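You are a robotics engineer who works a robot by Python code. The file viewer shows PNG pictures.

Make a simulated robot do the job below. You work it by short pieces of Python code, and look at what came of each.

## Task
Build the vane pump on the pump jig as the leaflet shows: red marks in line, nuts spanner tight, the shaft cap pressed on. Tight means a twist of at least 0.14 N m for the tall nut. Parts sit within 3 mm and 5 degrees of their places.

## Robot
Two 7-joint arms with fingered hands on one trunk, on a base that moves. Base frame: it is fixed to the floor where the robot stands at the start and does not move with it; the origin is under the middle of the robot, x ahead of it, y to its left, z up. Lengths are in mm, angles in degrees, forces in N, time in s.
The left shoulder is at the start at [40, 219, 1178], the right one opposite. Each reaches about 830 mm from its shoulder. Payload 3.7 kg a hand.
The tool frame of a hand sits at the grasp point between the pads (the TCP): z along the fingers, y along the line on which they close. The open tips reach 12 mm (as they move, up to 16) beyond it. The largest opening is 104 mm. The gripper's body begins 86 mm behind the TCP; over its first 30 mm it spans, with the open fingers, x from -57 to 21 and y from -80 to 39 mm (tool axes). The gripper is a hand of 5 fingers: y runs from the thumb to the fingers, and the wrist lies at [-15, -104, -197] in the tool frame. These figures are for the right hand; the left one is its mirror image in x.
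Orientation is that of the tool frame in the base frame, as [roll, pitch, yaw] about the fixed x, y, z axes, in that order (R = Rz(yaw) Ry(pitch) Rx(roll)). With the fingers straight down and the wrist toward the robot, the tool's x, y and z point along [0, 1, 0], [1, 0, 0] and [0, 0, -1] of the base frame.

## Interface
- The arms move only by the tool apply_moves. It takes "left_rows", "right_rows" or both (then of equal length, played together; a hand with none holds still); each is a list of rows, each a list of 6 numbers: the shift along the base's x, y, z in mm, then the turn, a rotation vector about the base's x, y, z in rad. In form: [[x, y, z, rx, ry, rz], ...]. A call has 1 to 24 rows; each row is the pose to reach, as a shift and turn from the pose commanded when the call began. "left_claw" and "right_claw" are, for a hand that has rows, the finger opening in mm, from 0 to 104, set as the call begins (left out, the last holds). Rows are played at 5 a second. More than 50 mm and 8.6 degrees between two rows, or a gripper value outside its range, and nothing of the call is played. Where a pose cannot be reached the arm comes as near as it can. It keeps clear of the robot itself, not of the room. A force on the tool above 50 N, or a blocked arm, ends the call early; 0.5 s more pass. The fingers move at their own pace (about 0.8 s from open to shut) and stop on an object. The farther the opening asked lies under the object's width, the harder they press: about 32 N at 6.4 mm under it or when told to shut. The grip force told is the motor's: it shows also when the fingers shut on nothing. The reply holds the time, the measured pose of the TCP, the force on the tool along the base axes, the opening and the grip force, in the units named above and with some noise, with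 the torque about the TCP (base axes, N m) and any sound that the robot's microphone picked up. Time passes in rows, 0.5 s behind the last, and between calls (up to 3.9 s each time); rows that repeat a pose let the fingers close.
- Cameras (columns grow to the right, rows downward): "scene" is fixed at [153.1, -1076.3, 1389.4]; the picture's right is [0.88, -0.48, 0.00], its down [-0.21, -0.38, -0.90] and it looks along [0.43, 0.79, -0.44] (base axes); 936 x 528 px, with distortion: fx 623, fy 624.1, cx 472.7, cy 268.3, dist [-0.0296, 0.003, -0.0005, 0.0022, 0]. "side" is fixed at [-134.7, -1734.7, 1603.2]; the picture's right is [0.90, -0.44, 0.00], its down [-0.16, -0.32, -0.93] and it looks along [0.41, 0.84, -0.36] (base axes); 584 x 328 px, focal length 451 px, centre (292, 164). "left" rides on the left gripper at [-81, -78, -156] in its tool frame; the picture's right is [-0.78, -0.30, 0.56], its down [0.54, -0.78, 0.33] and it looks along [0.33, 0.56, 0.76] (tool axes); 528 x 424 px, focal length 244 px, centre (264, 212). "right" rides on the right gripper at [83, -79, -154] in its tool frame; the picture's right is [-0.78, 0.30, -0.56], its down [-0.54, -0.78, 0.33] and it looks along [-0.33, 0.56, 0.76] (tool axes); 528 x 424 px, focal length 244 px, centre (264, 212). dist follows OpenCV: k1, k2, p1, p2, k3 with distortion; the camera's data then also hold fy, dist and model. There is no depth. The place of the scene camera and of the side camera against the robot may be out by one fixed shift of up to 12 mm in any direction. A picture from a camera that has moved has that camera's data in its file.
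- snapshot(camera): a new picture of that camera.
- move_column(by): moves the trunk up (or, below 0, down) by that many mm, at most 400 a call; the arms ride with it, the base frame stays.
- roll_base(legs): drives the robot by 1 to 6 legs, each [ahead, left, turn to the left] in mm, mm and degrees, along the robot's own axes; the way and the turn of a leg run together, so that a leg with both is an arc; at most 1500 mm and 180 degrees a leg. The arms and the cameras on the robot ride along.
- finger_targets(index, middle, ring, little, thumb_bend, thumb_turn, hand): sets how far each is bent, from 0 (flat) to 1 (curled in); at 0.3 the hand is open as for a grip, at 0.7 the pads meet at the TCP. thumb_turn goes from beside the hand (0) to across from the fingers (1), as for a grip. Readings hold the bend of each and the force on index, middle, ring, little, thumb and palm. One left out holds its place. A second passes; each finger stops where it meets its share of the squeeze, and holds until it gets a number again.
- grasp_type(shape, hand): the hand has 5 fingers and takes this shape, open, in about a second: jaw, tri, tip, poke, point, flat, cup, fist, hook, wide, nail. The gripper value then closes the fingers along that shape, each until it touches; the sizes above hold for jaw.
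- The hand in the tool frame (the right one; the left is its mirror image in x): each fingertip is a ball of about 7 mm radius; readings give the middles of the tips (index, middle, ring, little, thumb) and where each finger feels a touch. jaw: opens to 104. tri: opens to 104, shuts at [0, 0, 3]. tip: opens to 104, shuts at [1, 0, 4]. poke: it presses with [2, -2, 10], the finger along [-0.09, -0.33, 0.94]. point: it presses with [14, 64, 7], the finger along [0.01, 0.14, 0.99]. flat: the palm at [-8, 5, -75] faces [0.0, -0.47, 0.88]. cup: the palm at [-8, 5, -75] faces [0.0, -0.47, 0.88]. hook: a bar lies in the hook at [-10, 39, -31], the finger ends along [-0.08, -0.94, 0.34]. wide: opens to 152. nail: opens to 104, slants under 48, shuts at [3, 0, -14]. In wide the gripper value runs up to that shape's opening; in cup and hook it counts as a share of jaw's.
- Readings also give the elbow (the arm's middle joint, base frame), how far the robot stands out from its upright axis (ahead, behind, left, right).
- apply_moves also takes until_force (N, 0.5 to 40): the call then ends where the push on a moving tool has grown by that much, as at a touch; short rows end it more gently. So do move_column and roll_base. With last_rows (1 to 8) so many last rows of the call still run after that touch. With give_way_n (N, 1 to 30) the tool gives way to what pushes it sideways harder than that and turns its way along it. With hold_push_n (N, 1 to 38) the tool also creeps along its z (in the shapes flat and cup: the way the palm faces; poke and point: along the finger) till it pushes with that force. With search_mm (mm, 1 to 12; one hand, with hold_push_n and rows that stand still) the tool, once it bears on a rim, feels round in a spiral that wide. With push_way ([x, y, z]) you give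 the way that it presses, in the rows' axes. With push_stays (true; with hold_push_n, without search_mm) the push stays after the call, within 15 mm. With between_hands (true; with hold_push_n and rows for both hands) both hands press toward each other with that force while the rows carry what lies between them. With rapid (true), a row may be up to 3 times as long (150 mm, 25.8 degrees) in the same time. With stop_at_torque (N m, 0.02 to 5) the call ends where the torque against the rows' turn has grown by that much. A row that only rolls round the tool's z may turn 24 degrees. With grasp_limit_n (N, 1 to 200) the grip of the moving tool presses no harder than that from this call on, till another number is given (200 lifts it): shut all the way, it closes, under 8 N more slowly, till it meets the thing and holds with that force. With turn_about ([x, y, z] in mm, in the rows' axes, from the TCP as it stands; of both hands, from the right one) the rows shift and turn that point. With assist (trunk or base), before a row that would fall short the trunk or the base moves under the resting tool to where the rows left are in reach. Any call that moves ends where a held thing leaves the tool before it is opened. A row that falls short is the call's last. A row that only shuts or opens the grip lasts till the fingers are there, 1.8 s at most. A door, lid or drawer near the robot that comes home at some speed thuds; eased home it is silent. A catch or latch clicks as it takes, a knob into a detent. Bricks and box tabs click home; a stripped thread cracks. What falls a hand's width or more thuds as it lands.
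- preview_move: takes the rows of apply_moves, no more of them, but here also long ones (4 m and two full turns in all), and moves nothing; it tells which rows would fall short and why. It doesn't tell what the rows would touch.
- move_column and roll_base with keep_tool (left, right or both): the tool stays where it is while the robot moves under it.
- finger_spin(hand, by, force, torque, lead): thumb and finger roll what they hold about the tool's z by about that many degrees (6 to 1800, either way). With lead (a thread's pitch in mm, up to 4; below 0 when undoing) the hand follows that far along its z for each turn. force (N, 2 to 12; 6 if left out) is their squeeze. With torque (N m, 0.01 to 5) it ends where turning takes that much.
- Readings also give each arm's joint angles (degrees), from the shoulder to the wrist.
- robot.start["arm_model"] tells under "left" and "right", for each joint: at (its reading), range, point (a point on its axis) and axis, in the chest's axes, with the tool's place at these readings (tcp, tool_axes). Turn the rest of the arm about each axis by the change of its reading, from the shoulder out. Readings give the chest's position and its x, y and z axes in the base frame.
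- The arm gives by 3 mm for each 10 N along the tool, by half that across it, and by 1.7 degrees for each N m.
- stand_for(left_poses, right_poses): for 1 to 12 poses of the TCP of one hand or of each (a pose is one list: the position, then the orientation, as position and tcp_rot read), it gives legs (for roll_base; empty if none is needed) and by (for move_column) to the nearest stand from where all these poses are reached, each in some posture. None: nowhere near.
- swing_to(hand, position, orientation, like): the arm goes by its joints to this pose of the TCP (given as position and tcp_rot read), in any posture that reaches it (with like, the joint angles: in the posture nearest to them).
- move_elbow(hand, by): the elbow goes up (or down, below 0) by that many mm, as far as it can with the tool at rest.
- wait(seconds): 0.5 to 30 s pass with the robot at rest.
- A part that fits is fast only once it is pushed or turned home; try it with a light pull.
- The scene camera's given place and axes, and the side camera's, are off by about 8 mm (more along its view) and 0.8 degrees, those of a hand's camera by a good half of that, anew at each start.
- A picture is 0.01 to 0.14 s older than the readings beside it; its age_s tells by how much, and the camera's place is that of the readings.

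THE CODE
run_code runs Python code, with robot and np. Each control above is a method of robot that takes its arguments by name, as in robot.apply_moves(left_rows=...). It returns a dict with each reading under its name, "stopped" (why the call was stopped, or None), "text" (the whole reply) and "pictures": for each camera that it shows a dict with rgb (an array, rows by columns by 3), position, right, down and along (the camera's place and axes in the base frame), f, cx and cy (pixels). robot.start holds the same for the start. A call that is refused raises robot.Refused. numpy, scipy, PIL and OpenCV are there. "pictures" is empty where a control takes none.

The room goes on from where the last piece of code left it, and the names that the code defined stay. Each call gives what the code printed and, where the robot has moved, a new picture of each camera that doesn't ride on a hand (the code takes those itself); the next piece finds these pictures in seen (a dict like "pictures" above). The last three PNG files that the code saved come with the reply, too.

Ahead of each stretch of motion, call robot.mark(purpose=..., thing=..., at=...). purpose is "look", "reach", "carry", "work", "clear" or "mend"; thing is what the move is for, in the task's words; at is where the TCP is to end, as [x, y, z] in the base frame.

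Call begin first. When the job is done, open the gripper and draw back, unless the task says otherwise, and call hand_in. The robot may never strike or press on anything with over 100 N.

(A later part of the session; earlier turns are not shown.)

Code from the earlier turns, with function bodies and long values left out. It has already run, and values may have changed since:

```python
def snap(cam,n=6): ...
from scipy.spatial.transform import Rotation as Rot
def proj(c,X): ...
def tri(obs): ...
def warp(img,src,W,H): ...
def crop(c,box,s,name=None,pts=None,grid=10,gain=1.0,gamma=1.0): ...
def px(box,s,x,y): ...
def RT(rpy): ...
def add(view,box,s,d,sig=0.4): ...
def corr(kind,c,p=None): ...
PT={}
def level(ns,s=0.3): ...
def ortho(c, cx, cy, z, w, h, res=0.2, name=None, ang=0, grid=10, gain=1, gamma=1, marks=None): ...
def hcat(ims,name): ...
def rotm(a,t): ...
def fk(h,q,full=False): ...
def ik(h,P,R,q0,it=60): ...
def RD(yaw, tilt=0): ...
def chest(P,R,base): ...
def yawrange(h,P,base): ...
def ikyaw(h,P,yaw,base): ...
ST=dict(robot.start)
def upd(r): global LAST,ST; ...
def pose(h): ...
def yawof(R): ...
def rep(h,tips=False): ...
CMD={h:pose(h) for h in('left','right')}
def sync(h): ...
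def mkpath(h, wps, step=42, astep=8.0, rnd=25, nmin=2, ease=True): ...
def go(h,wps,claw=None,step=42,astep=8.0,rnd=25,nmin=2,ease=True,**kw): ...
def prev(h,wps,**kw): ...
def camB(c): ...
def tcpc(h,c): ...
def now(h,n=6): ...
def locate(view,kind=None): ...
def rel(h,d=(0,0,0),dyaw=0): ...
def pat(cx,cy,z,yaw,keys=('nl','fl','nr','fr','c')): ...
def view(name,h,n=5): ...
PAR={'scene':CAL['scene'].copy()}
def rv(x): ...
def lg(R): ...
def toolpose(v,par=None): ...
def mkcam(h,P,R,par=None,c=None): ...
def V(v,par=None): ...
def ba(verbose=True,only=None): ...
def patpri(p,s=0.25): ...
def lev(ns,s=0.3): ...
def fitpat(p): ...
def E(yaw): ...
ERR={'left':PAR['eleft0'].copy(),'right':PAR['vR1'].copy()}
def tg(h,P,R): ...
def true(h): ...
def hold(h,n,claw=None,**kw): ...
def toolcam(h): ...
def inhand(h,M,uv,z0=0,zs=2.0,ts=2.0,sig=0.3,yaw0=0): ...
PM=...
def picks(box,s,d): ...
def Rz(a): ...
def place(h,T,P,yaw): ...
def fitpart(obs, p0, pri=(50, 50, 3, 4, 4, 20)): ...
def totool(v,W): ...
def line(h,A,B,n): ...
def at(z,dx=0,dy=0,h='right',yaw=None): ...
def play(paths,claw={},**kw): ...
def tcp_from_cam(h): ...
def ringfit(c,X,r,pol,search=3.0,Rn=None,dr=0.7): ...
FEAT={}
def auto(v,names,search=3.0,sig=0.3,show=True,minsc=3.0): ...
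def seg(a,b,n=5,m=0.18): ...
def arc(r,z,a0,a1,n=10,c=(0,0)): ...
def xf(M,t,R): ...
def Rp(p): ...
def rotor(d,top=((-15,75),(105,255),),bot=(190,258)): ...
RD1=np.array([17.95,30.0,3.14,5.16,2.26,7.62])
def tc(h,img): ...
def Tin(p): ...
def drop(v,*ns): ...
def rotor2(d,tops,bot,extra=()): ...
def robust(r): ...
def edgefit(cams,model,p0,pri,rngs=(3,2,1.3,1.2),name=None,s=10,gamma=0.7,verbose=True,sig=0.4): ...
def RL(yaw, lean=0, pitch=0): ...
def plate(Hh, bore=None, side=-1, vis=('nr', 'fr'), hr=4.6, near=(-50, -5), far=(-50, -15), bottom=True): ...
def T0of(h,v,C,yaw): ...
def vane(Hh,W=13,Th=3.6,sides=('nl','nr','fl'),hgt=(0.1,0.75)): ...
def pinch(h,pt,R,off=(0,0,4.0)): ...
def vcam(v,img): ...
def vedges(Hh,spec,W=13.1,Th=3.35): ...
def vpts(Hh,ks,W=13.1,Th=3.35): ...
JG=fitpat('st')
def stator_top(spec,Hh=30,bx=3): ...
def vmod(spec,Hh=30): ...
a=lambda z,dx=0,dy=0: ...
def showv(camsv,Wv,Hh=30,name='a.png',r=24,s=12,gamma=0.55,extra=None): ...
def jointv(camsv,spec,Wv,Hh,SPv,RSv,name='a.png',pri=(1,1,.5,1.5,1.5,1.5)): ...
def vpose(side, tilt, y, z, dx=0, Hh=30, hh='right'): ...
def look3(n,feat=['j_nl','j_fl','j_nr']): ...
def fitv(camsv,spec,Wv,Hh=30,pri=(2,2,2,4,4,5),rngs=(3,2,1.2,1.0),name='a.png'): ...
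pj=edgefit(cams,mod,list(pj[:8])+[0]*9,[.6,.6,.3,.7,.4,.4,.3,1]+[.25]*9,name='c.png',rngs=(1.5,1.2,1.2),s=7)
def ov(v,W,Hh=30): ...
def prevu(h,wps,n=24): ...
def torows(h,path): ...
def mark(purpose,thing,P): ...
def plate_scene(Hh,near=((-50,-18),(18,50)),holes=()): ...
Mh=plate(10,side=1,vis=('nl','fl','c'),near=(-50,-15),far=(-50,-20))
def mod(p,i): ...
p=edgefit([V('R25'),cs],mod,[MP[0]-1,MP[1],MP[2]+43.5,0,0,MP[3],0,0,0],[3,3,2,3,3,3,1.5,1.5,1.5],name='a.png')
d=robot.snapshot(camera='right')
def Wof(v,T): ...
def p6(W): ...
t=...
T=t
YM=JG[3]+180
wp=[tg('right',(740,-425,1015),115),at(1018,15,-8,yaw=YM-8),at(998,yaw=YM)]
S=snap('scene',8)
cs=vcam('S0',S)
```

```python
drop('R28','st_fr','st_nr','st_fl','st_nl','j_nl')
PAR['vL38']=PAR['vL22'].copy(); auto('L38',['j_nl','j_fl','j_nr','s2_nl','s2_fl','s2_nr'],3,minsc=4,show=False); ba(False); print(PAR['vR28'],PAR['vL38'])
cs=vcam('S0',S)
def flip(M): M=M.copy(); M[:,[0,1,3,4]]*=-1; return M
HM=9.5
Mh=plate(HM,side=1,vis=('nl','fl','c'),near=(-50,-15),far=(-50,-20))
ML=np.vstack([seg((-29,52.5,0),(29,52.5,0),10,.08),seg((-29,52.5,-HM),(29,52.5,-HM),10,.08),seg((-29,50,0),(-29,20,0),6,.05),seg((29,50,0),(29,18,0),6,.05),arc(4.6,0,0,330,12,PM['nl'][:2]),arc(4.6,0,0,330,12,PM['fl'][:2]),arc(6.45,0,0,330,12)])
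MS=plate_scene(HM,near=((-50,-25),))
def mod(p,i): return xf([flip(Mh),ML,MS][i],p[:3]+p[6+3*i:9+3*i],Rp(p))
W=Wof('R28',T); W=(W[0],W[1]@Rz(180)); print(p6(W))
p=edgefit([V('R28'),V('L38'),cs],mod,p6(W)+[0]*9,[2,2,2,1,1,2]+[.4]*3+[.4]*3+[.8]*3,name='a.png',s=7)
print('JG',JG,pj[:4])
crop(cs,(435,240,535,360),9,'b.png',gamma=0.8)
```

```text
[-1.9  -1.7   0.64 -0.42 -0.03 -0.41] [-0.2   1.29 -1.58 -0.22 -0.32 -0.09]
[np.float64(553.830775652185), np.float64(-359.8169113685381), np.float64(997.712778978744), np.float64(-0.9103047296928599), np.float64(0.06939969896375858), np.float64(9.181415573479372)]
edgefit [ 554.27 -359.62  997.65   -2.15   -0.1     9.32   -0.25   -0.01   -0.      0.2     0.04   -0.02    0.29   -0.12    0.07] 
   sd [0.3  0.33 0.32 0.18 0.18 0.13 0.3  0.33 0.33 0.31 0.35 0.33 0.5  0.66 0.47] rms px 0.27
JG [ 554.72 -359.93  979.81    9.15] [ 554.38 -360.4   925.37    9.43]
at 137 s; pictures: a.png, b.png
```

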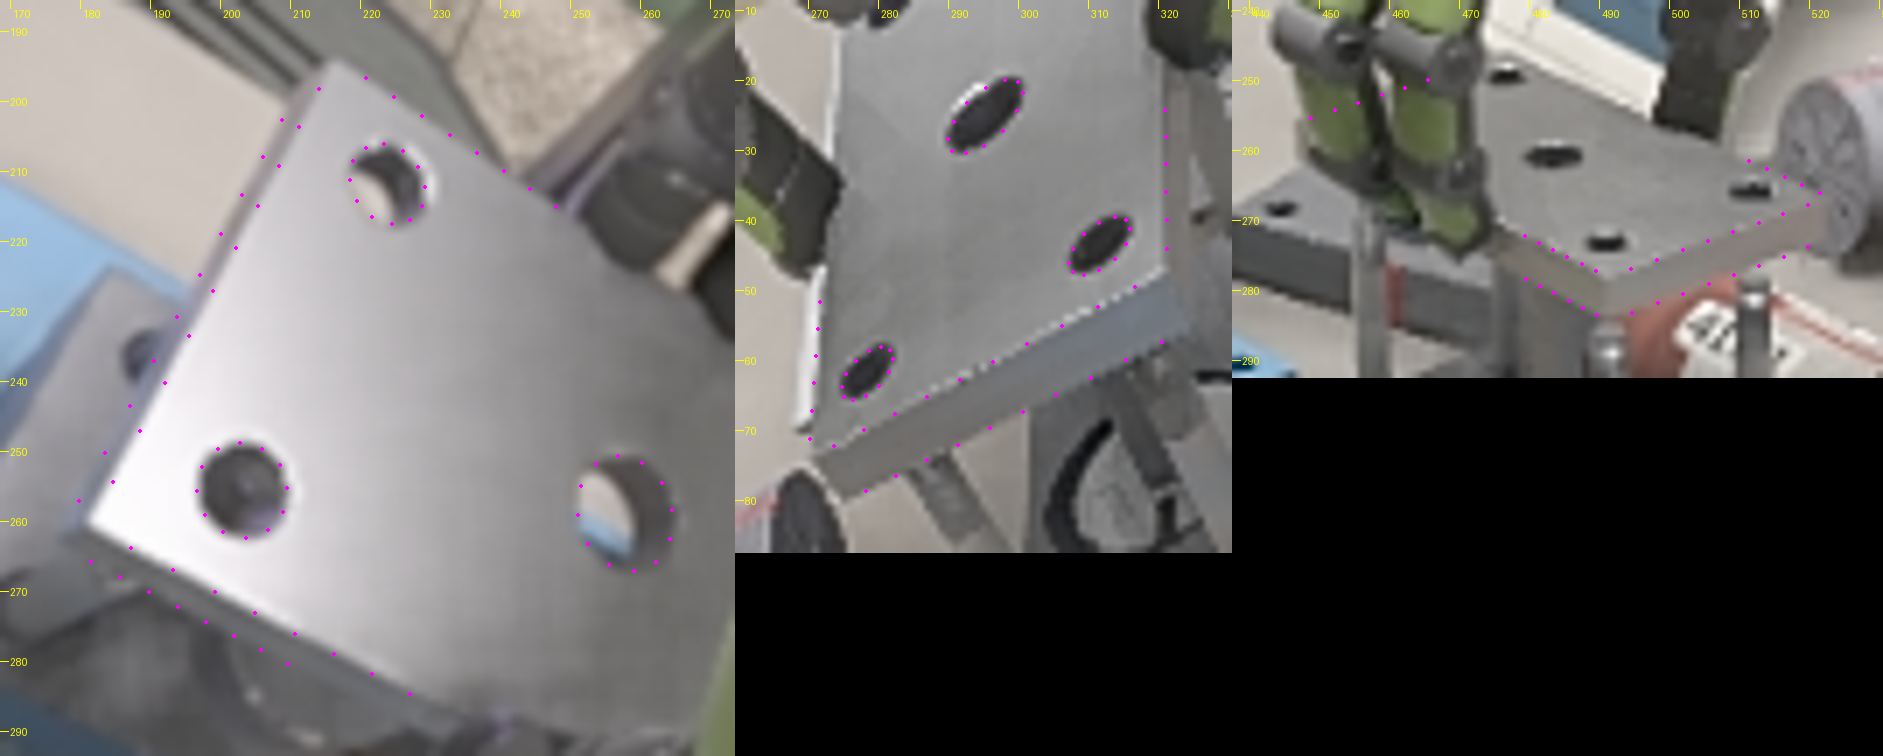

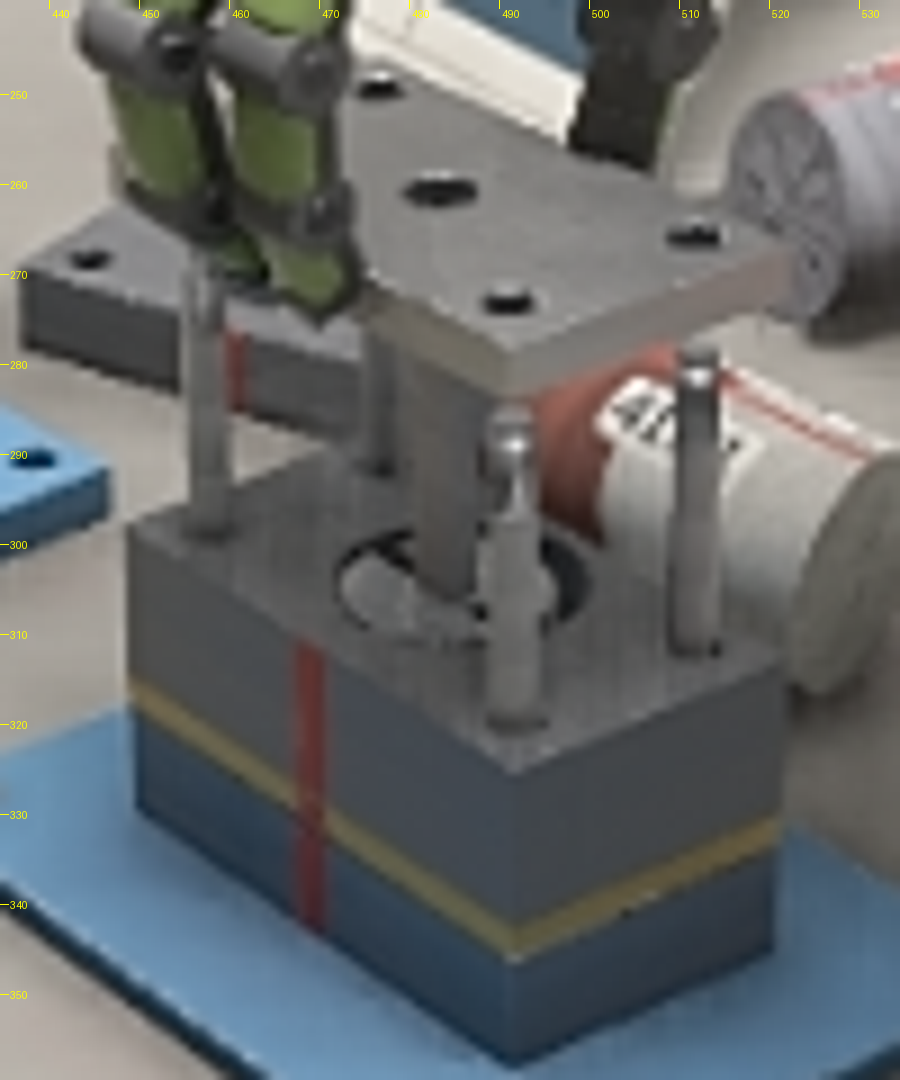

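```python
ERR['right']=PAR['vR28'].copy(); T=totool('R28',(p[:3],Rp(p)@Rz(180))); print(T)
YM=JG[3]+180+0.1
mark('work','grey mid plate',at(940,yaw=YM))
pth=[at(z,-0.1,-0.1,yaw=YM) for z in (995,992,989,986,982,977)]
r=play({'right':pth},until_force=5); rep('right',True); print(CMD['right'][0]-pth[-1][0])
```

```text
(array([-4.54,  0.02,  3.66]), array([[ 0.01,  1.  , -0.04],
       [ 1.  , -0.01,  0.02],
       [ 0.02, -0.04, -1.  ]]))
right t 138.6 P [ 555.8 -362.8  980.3] yaw -171.2 z [-0.02  0.03 -1.  ] F [-1.1, 1.1, -3.3] T [-0.02, -0.04, -0.01] w 45.3 ff [13.3, 14.2, 0.0, 0.0, 27.6, 0.0] q [83.3, 7.0, -90.8, 79.6, 118.9, -101.9, -113.8] stop None
  tips [[7.8, 32.9, 4.4], [-9.7, 34.0, 4.2], [-25.6, -4.1, -65.1], [-37.2, -6.8, -70.6], [-0.9, -33.1, 2.8]] bend [0.5, 0.5, 1.0, 1.0, 0.55, 1.0]
[0. 0. 0.]
at 139 s; pictures: scene, side
```

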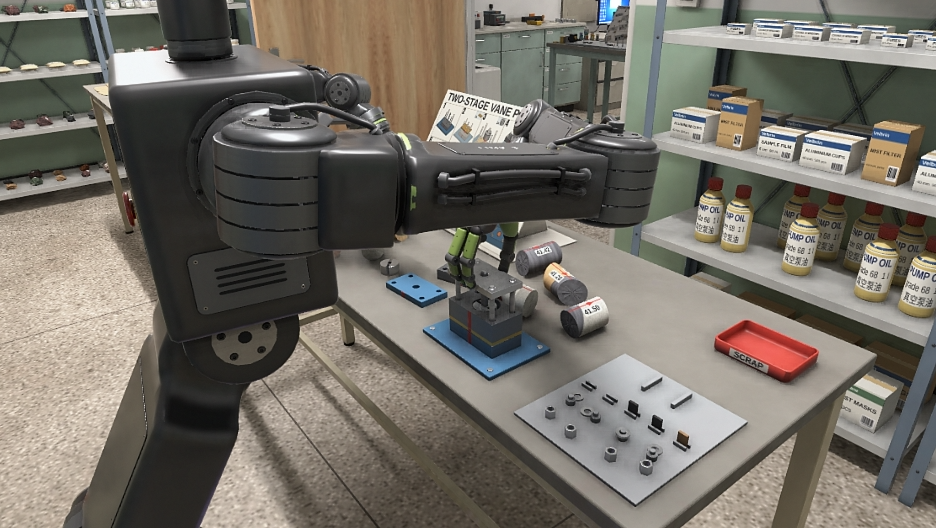

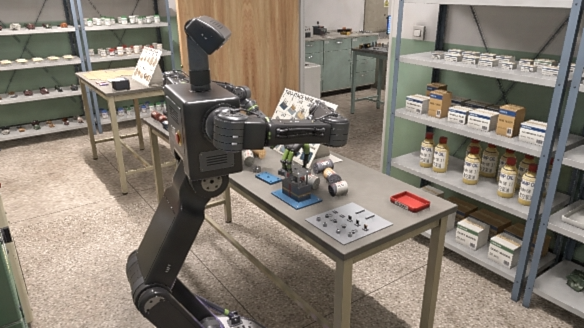

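```python
pth=[at(z,-0.3,0.1,yaw=YM) for z in (970,962,955,949,944,940,937,935,933.8)]
r=play({'right':pth},until_force=5); rep('right',True); print(CMD['right'][0]-pth[-1][0], ST['right_touch'])
```

```text
right t 140.9 P [ 555.1 -364.4  938.6] yaw -171.2 z [-0.02  0.03 -1.  ] F [1.2, 0.0, -0.6] T [0.0, -0.01, 0.01] w 45.2 ff [13.2, 13.6, 0.1, 0.0, 27.8, 0.0] q [79.1, 6.6, -93.1, 77.7, 114.8, -99.3, -116.6] stop None
  tips [[7.8, 32.9, 4.4], [-9.7, 34.0, 4.2], [-25.6, -4.1, -65.1], [-37.2, -6.8, -70.6], [-0.9, -33.1, 2.8]] bend [0.5, 0.5, 1.0, 1.0, 0.55, 1.0]
[0. 0. 0.] [[8.1, 29.6, 4.7], [-10.0, 29.3, 3.6], None, None, [-0.6, -29.5, 3.2]]
at 141 s; pictures: scene, side
```

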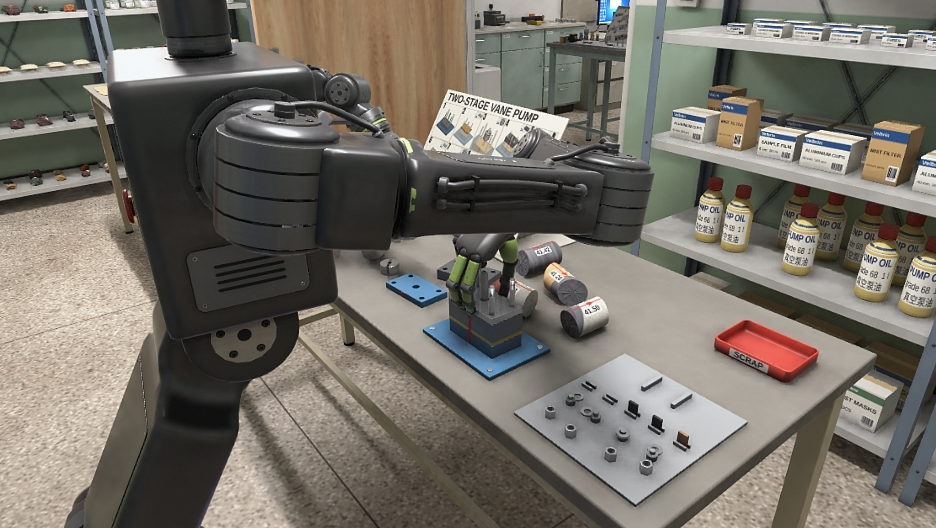

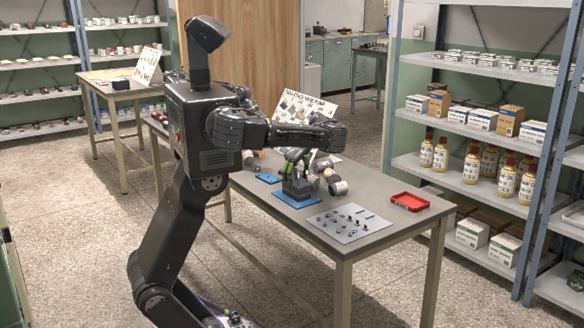

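```python
P,R=CMD['right']
park=tg('right',(585,-520,1020),100)
mark('clear','grey mid plate',park)
r=play({'right':[(P,R),(P+[0,0,0.5],R)]},{'right':76})
rep('right')
r=go('right',[(P+[0,0,78],R),tg('right',(572,-430,1030),150),park]); rep('right')
view('R29','right',8); view('L39','left',10); S=snap('scene',8); cs=vcam('S0',S)
crop(cs,(435,250,535,365),8,'b.png',gamma=0.8)
hcat([crop(V('R29'),(0,0,528,424),1.8),crop(V('L39'),(0,0,528,424),1.8)],'a.png')
```

```text
right t 142.4 P [ 557.5 -365.2  938.4] yaw -171.8 z [-0.03  0.04 -1.  ] F [7.2, -0.9, 3.0] T [0.18, 0.37, -0.23] w 77.1 ff [0.0, 0.0, 0.1, 7.4, 0.0, 0.0] q [78.9, 6.8, -92.8, 77.1, 115.0, -99.4, -116.8] stop None
right t 145.9 P [ 585.1 -520.8 1018.7] yaw 100.0 z [-0.01  0.01 -1.  ] F [0.4, -0.5, -0.5] T [0.01, 0.03, -0.01] w 77.0 ff [0.0, 0.1, 0.1, 0.0, 0.1, 0.0] q [87.5, 56.4, -89.1, 110.4, 117.5, -64.6, -52.6] stop None
at 146 s; pictures: scene, side, b.png, a.png
```

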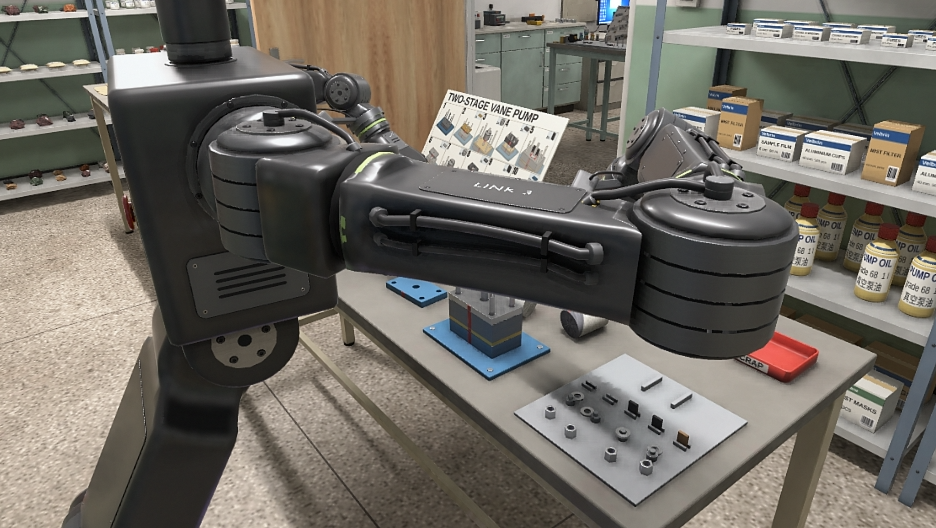

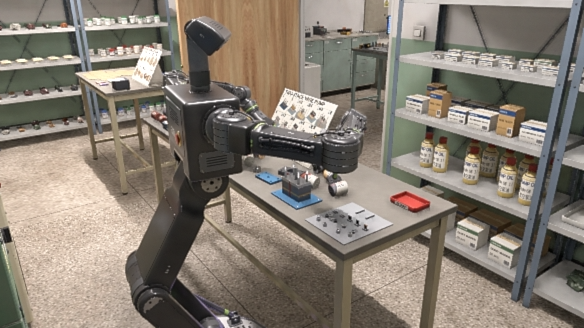

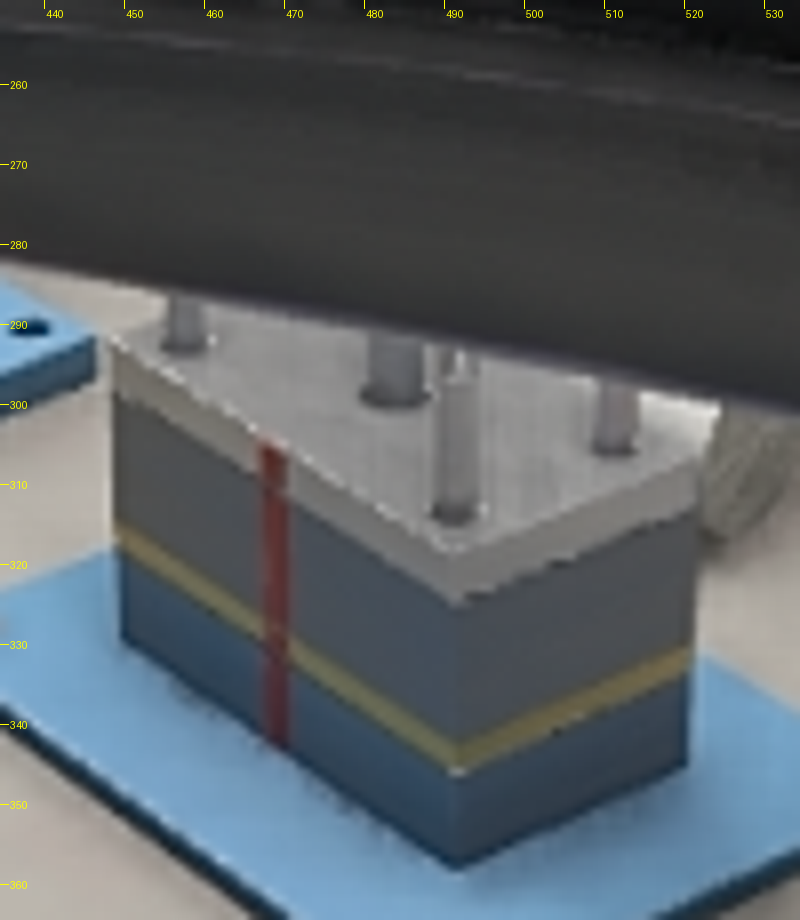

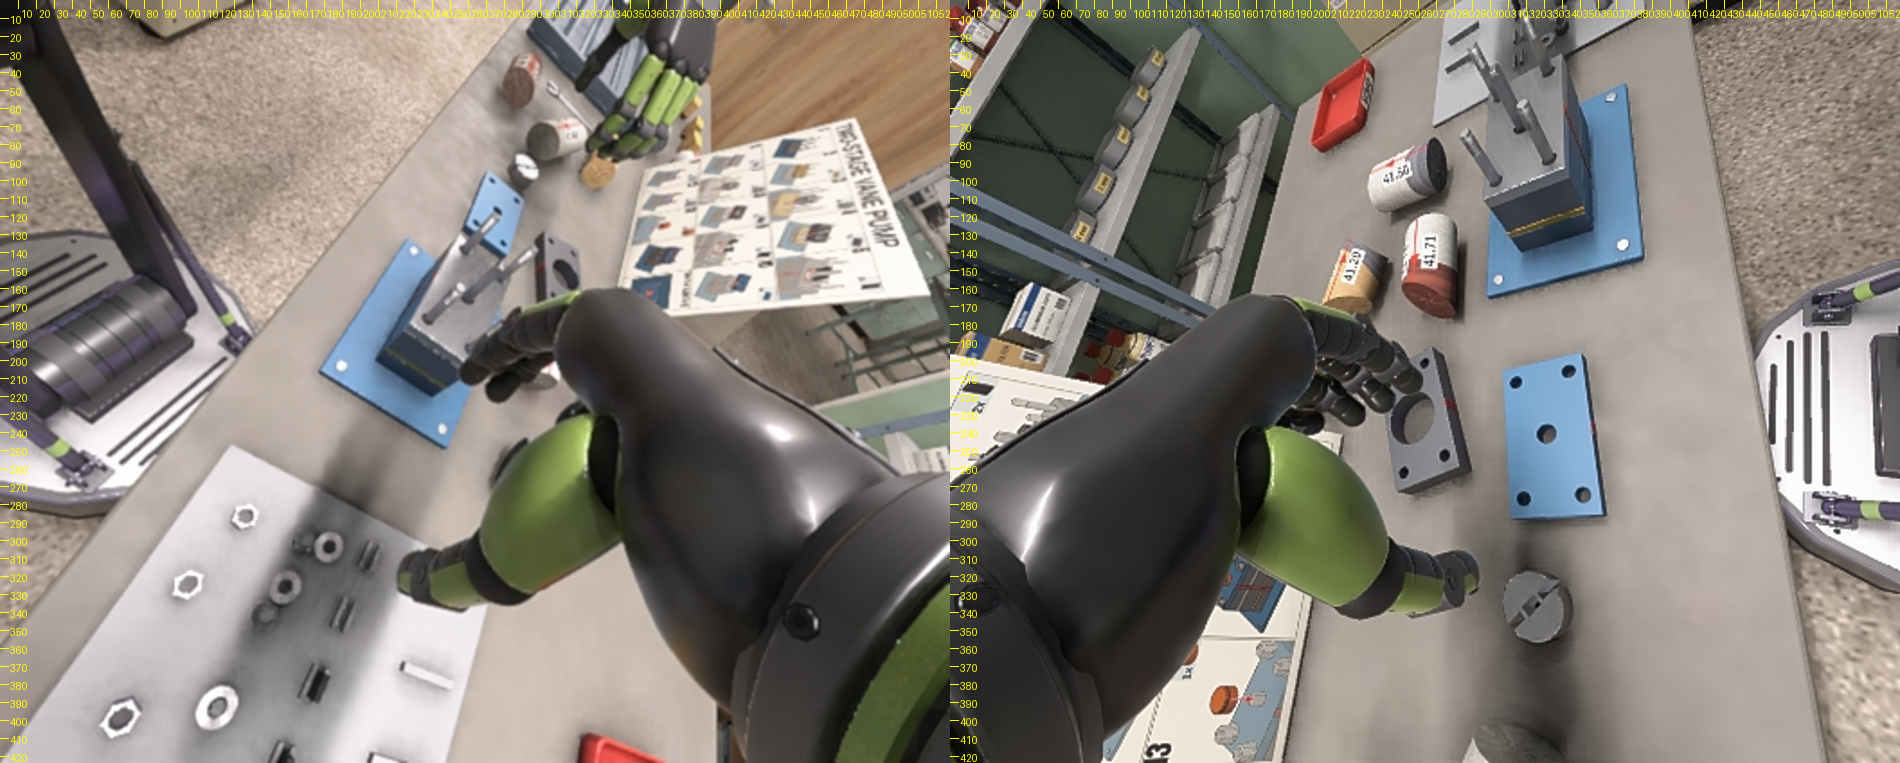

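```python
for k in list(FEAT):
    pass
PAR['vL39']=PAR['vL38'].copy(); auto('L39',['j_nl','j_fl','j_nr','s2_nl','s2_fl','s2_nr'],3,minsc=4,show=False)
auto('R29',['j_nl','j_nr','j_fr','nut1','nut2','nut3','w1','w2','w3'],5,minsc=4); ba(False); print(PAR['vL39'],PAR['vR29'])
print(RD1)
c=V('L39'); 
RD2=list(RD1); RD2[1]=20
q=edgefit([c],lambda p,i:xf(rotor2(RD2,[(100,260),(-80,80)],(),),p[:3],Rz(p[3])),[520,-51.4,879.5,-32],[3,3,1,6],name='a.png',s=16)
ortho(c,520,-51.4,879.5,60,60,0.08,'b.png')
# mid plate top height
ML2=np.vstack([seg((-29,52.5,0),(29,52.5,0),10,.08),seg((-29,50,0),(-29,-50,0),12,.05),seg((29,40,0),(29,0,0),6,.05)])
MR2=np.vstack([seg((-29,-52.5,0),(15,-52.5,0),10,.08),seg((-29,50,0),(-29,-50,0),12,.05)])
MS2=np.vstack([seg((-29,-52.5,0),(29,-52.5,0),10,.08),seg((-29,50,0),(-29,-50,0),12,.05)])
pm=edgefit([c,V('R29'),cs],lambda p,i:xf([ML2,MR2,MS2][i],p[:3],Rz(p[3])),[*JG[:2],934.8,JG[3]],[.7,.7,2,.7],name='c.png',s=6)
```

```text
[-0.25  0.43 -1.62 -0.19 -0.28 -0.06] [-2.35 -2.17 -0.43  0.02  0.35 -0.43]
[17.95 30.    3.14  5.16  2.26  7.62]
edgefit [518.58 -51.92 880.54 -34.71] 
   sd [0.32 0.16 0.82 0.49] rms px 0.29
edgefit [ 554.8  -360.08  934.61    9.03] 
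   sd [0.12 0.14 0.13 0.2 ] rms px 0.24
at 146 s; pictures: a.png, b.png, c.png
```

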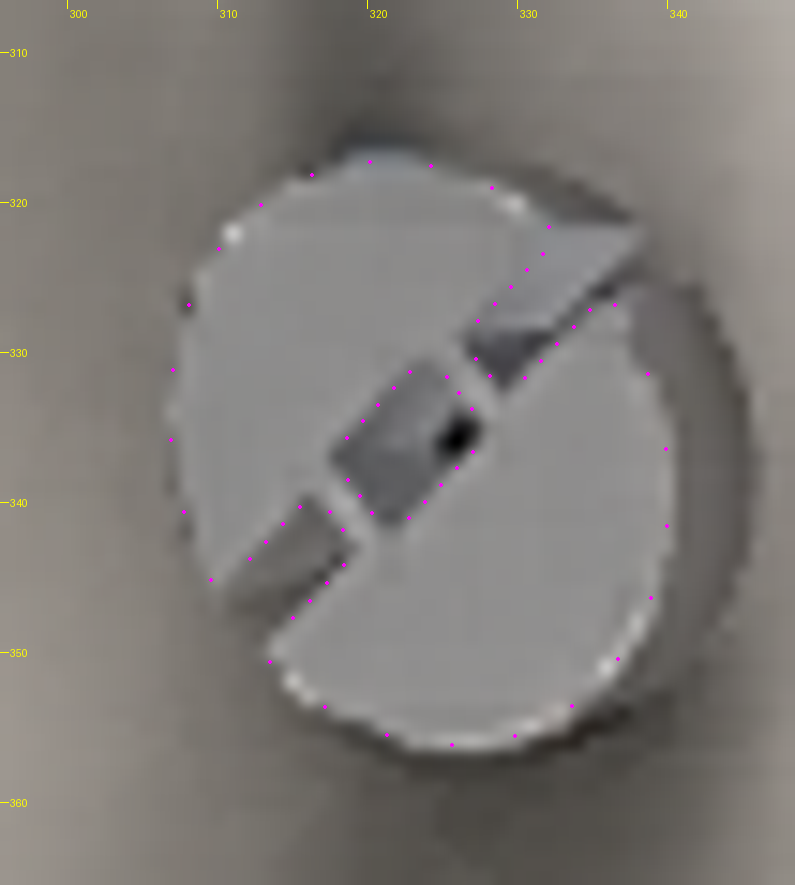

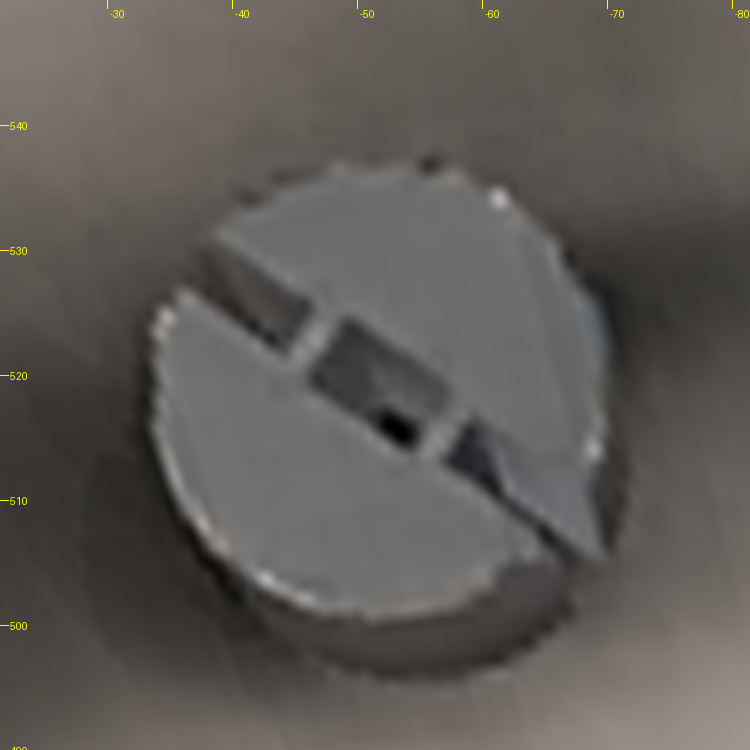

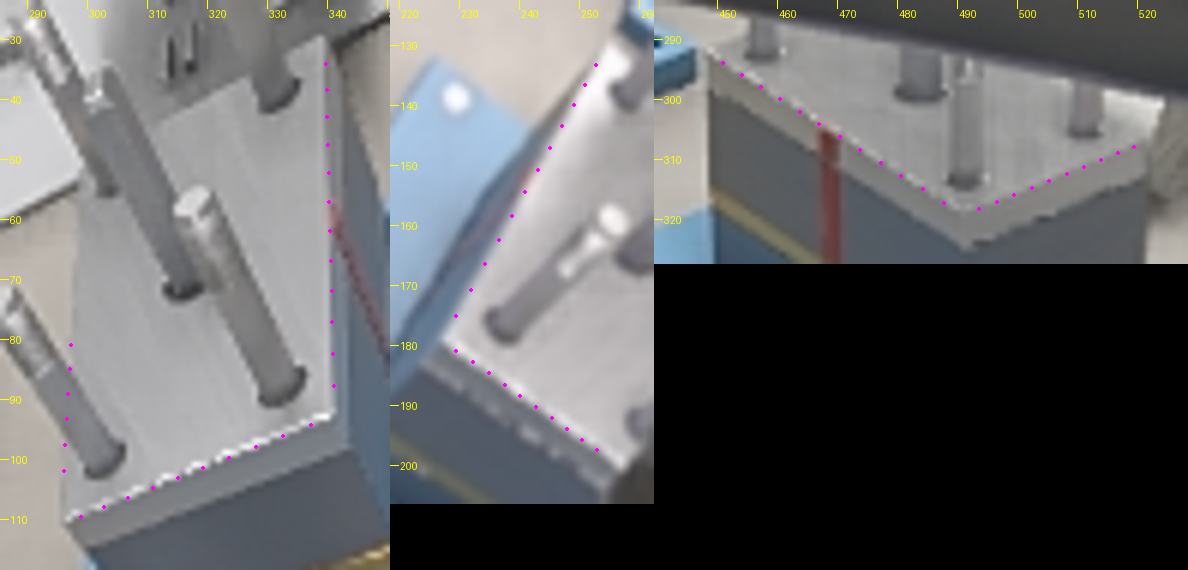

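```python
ERR['left']=PAR['vL39'].copy(); ERR['right']=PAR['vR29'].copy()
C2=np.array([519.0,-51.8,879.6]); Y2=-34.5
Rg=RD(Y2-22); Pg=np.array([C2[0],C2[1],873.6])-Rg[:,0]*2.5
mark('reach','short rotor',Pg)
r=go('left',[tg('left',Pg+[0,-6,55],Rg),tg('left',Pg+[0,0,18],Rg)],claw=60); rep('left',True)
view('L40','left',8); auto('L40',['j_nl','j_fl','s2_nl','s2_fl','s2_nr','s2_fr'],4,minsc=4); 
crop(V('L40'),(180,80,400,340),4,'a.png',pts=proj(V('L40'),xf(arc(18,0,0,345,24),C2,np.eye(3))[:,:3]))
```

```text
left t 147.8 P [518.1 -52.4 891.8] yaw -56.7 z [-0.01 -0.   -1.  ] F [-0.3, -0.2, 0.1] T [0.02, 0.01, 0.02] w 58.7 ff [0.1, 0.1, 0.1, 0.1, 0.1, 0.1] q [62.0, 92.9, -92.5, 120.8, 103.0, -32.5, -45.2] stop None
  tips [[-5.7, 36.8, 3.9], [11.2, 36.9, 3.6], [27.7, 38.8, 0.1], [42.7, 36.1, -11.2], [-0.1, -36.9, 3.7]] bend [0.47, 0.47, 0.47, 0.48, 0.49, 1.0]
at 148 s; pictures: scene, side, f.png, a.png
```

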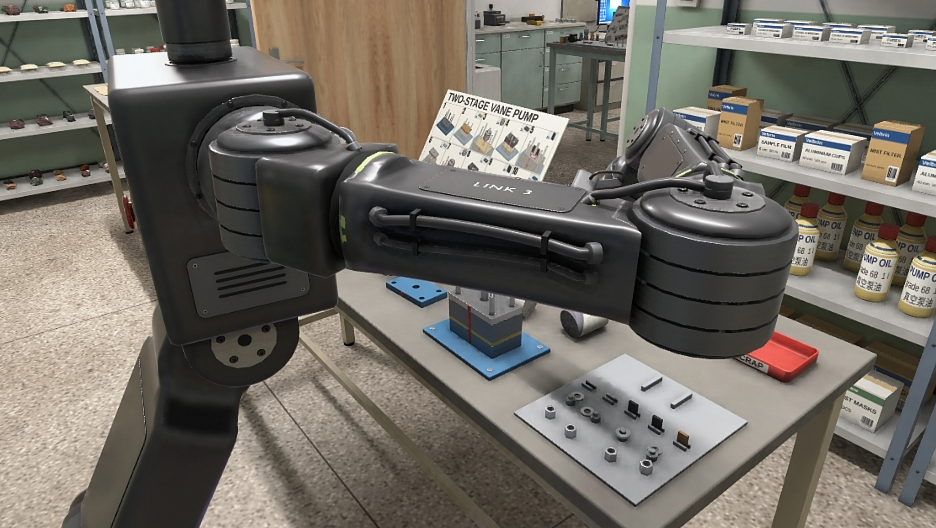

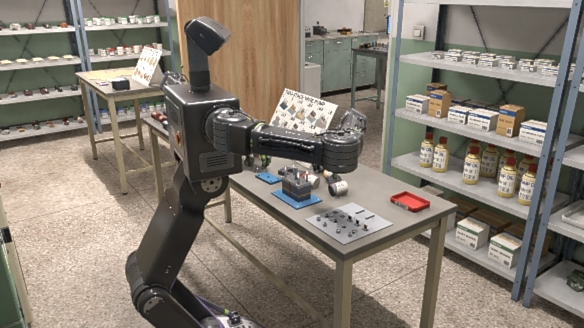

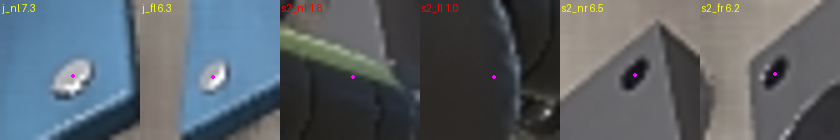

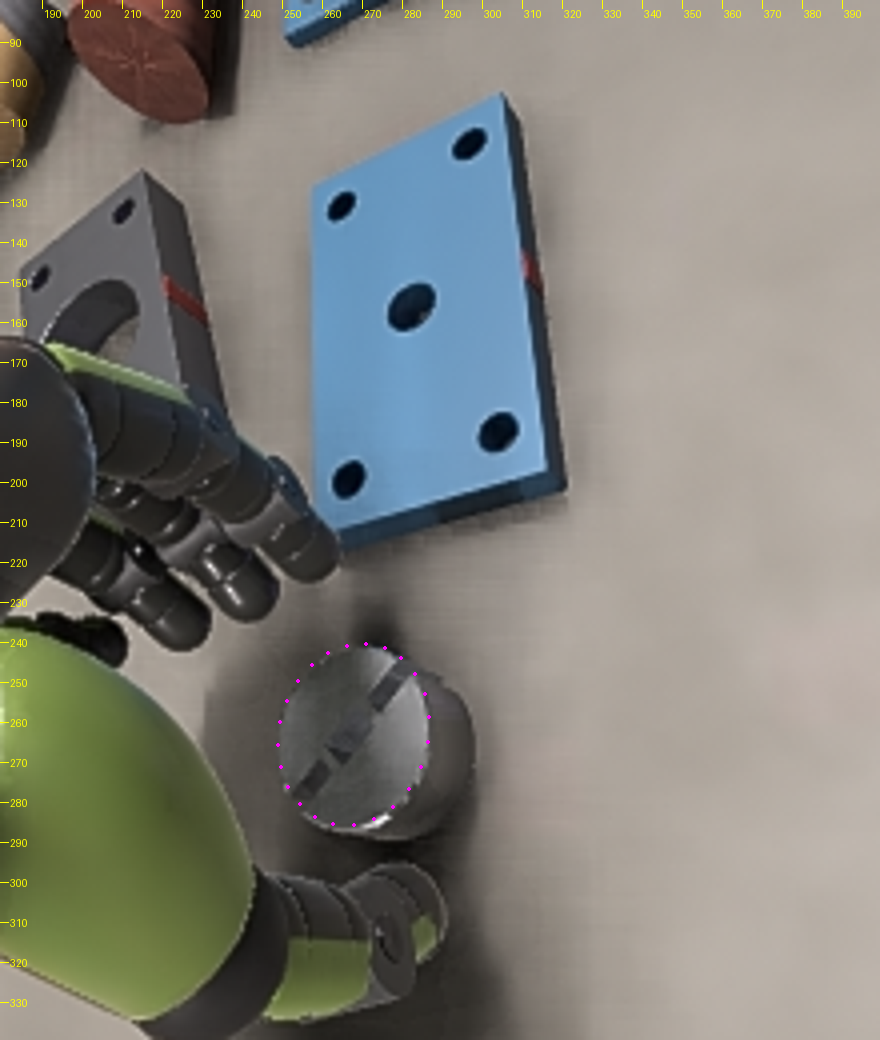

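```python
ba(False); ERR['left']=PAR['vL40'].copy(); print(ERR['left'])
q=edgefit([V('L39'),V('L40')],lambda p,i:xf(rotor2(RD2,[(100,260),(-80,80)],()),p[:3],Rz(p[3])),[*C2,Y2],[3,3,1,6])
C2=q[:3]; Y2=q[3]; Rg=RD(Y2-22); Pg=np.array([C2[0],C2[1],873.8])-Rg[:,0]*2.5
r=go('left',[tg('left',Pg,Rg)],nmin=3); rep('left')
r=hold('left',1,claw=28,grasp_limit_n=15); rep('left',True)
r0=ST['left_finger forces']
if r0[4]<6: r=hold('left',2); rep('left',True)
mark('carry','short rotor',(JG[0],JG[1],949))
P,R=CMD['left']
r=play({'left':[(P+[0,0,z],R) for z in (3,12,30,45)]}); rep('left',True)
view('L41','left',10); PAR['vL41']=ERR['left'].copy()
crop(V('L41'),(200,200,320,320),8,'a.png')
```

```text
[-0.15  0.16 -1.99 -0.21 -0.15 -0.21]
edgefit [519.44 -51.47 878.48 -34.42] 
   sd [0.14 0.07 0.23 0.32] rms px 0.30
left t 148.8 P [518.1 -51.9 873.9] yaw -56.4 z [ 0.  0. -1.] F [-0.5, -0.2, 0.5] T [-0.01, 0.0, 0.03] w 58.7 ff [0.0, 0.1, 0.0, 0.0, 0.0, 0.0] q [60.2, 91.5, -93.8, 119.4, 102.2, -29.3, -45.9] stop None
left t 150.0 P [517.1 -53.4 874.7] yaw -56.4 z [ 0.  0. -1.] F [1.0, -0.7, -0.6] T [-0.01, 0.0, 0.02] w 31.8 ff [8.2, 3.9, 0.1, 0.0, 12.0, 0.0] q [60.2, 91.4, -93.8, 119.4, 102.0, -29.3, -45.8] stop None
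  tips [[-6.1, 23.7, 3.4], [12.0, 23.0, 4.1], [27.3, 19.4, 0.4], [42.9, 20.2, -12.5], [-0.1, -21.3, 2.3]] bend [0.57, 0.58, 0.61, 0.62, 0.58, 1.0]
left t 151.3 P [515.8 -51.6 918.9] yaw -56.4 z [ 0.  0. -1.] F [0.4, 0.1, -2.3] T [0.02, 0.03, 0.01] w 31.1 ff [8.2, 3.9, 0.1, 0.1, 11.9, 0.0] q [63.3, 95.7, -88.7, 123.5, 103.6, -36.2, -43.0] stop None
  tips [[-5.9, 22.6, 3.7], [12.0, 23.0, 4.1], [27.9, 18.6, -0.2], [42.9, 20.2, -12.5], [-0.1, -21.3, 2.3]] bend [0.57, 0.58, 0.62, 0.62, 0.58, 1.0]
at 151 s; pictures: scene, side, a.png
```

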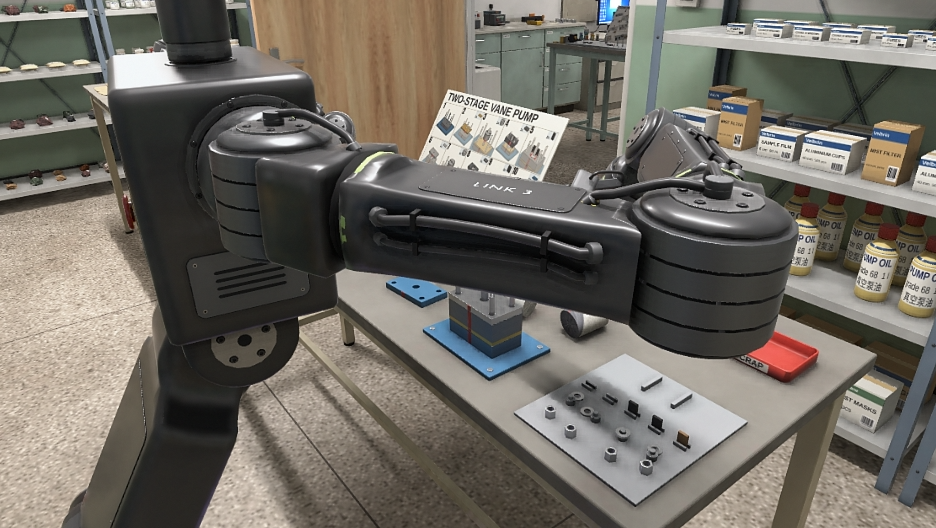

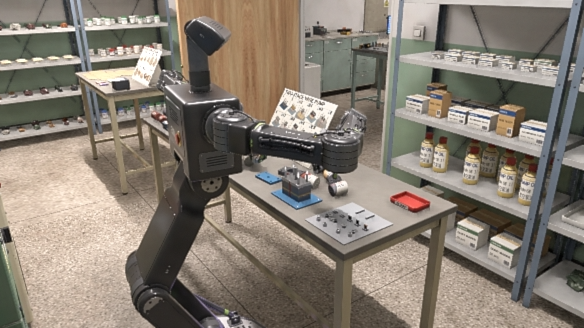

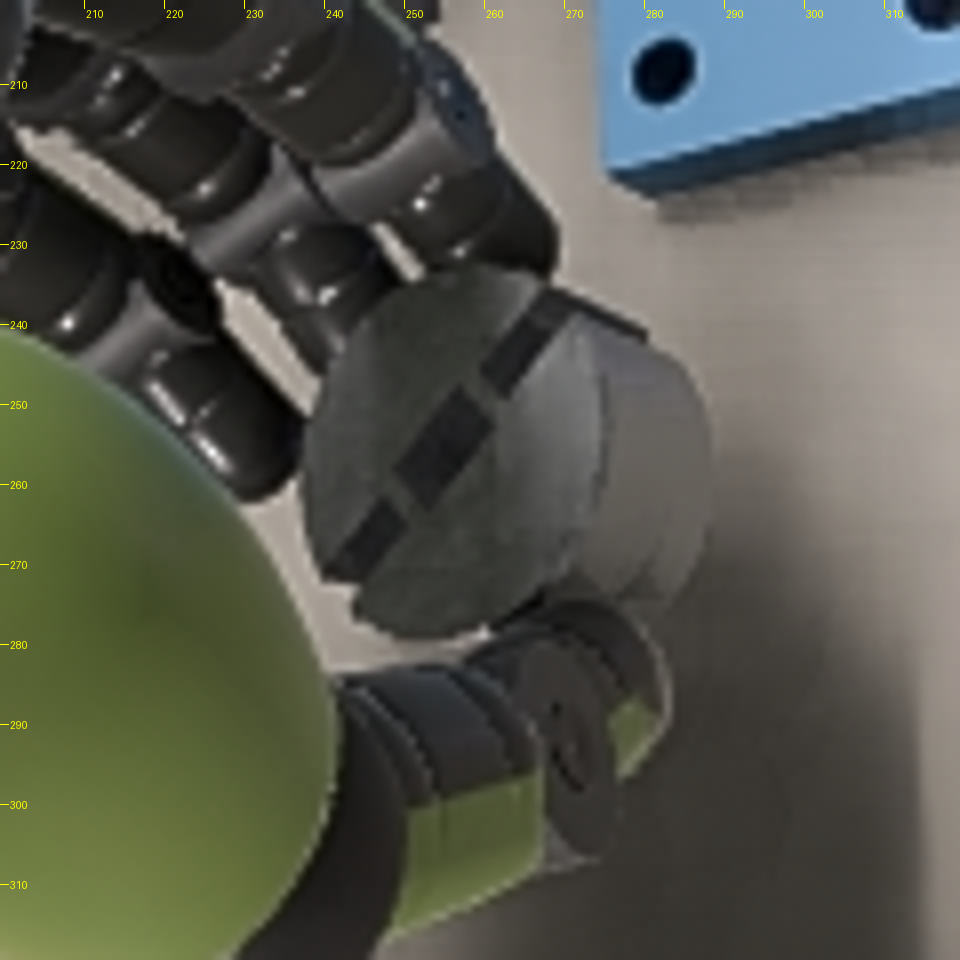

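```python
def rotm2(H,tops=((100,250),(-80,80)),bot=((180,265),)):
    d=list(RD1); d[1]=H; return rotor2(d,tops,bot)
P,R=toolpose('L41'); C0=P+R@np.array([2.3,0.5,-4.8])
q=edgefit([V('L41')],lambda p,i:xf(rotm2(p[6]),p[:3],Rp(p)),[*C0,0,0,Y2,18.5],[3,3,0.8,1.5,1.5,5,1.5],name='a.png',s=14)
T=totool('L41',(q[:3],Rp(q))); print(T); H2=q[6]
```

```text
edgefit [520.3  -53.95 923.1   -0.76   1.64 -34.37  19.76] 
   sd [0.45 0.1  0.58 0.6  0.66 0.6  0.4 ] rms px 0.20
(array([ 1.85,  2.54, -4.3 ]), array([[ 0.38,  0.93,  0.02],
       [ 0.93, -0.38,  0.02],
       [ 0.03,  0.01, -1.  ]]))
at 151 s; pictures: a.png
```

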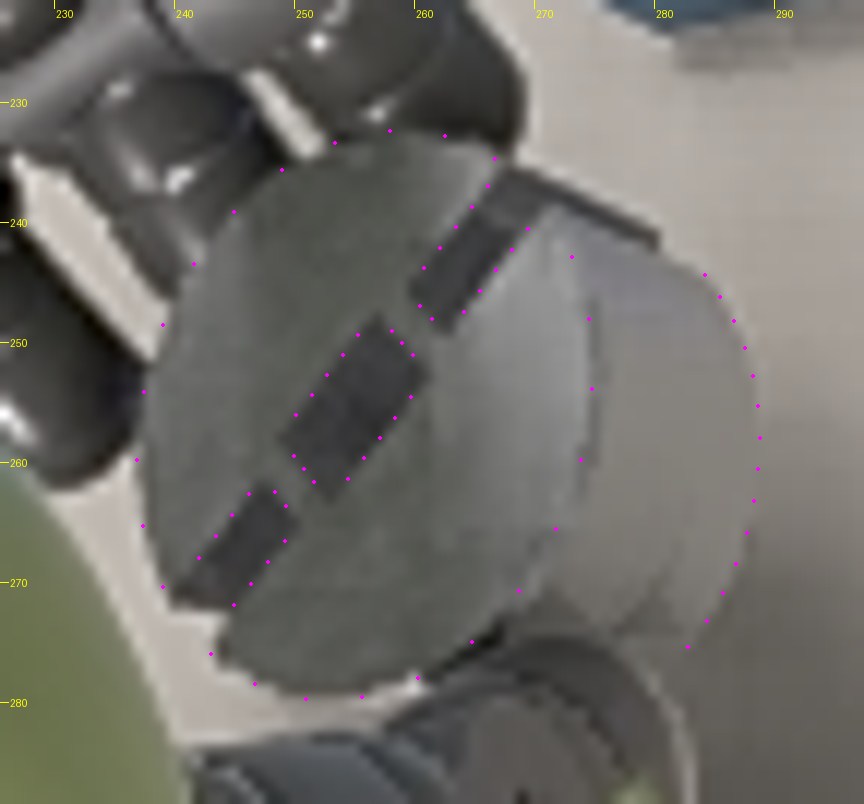

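```python
SH=np.array([554.7,-360.0]); YS=9.5
def atr(z,dx=0,dy=0,dyaw=0): return place('left',T,(SH[0]+dx,SH[1]+dy,z),YS+dyaw)
wp=[tg('left',(535,-170,1015),-40),atr(1022,-3,25,-3),atr(1006.5)]
r=go('left',wp); rep('left')
view('L42','left',10); view('R30','right',10); S=snap('scene',8); cs=vcam('S0',S)
PAR['vR30']=PAR['vR29'].copy(); auto('R30',['j_nl','j_nr','j_fr','nut1','nut2','nut3','w1','w2','w3'],3,minsc=4,show=False)
auto('L42',['j_nl','j_fl','j_nr','j_fr','st_nl','st_fl','st_nr','st_fr'],4,minsc=4)
hcat([crop(V('L42'),(190,170,400,370),4.5),crop(V('R30'),(220,70,320,200),7)],'a.png')
```

```text
left t 153.5 P [ 538.7 -191.7 1013.8] yaw -36.9 z [ 0.01  0.01 -1.  ] F [-0.2, 0.2, -1.0] T [-0.03, -0.01, 0.03] w 30.9 ff [8.3, 4.7, 0.1, 0.0, 12.3, 0.0] q [72.6, 75.4, -78.0, 144.0, 61.7, -59.6, 36.8] stop None
at 153 s; pictures: scene, side, f.png, a.png
```

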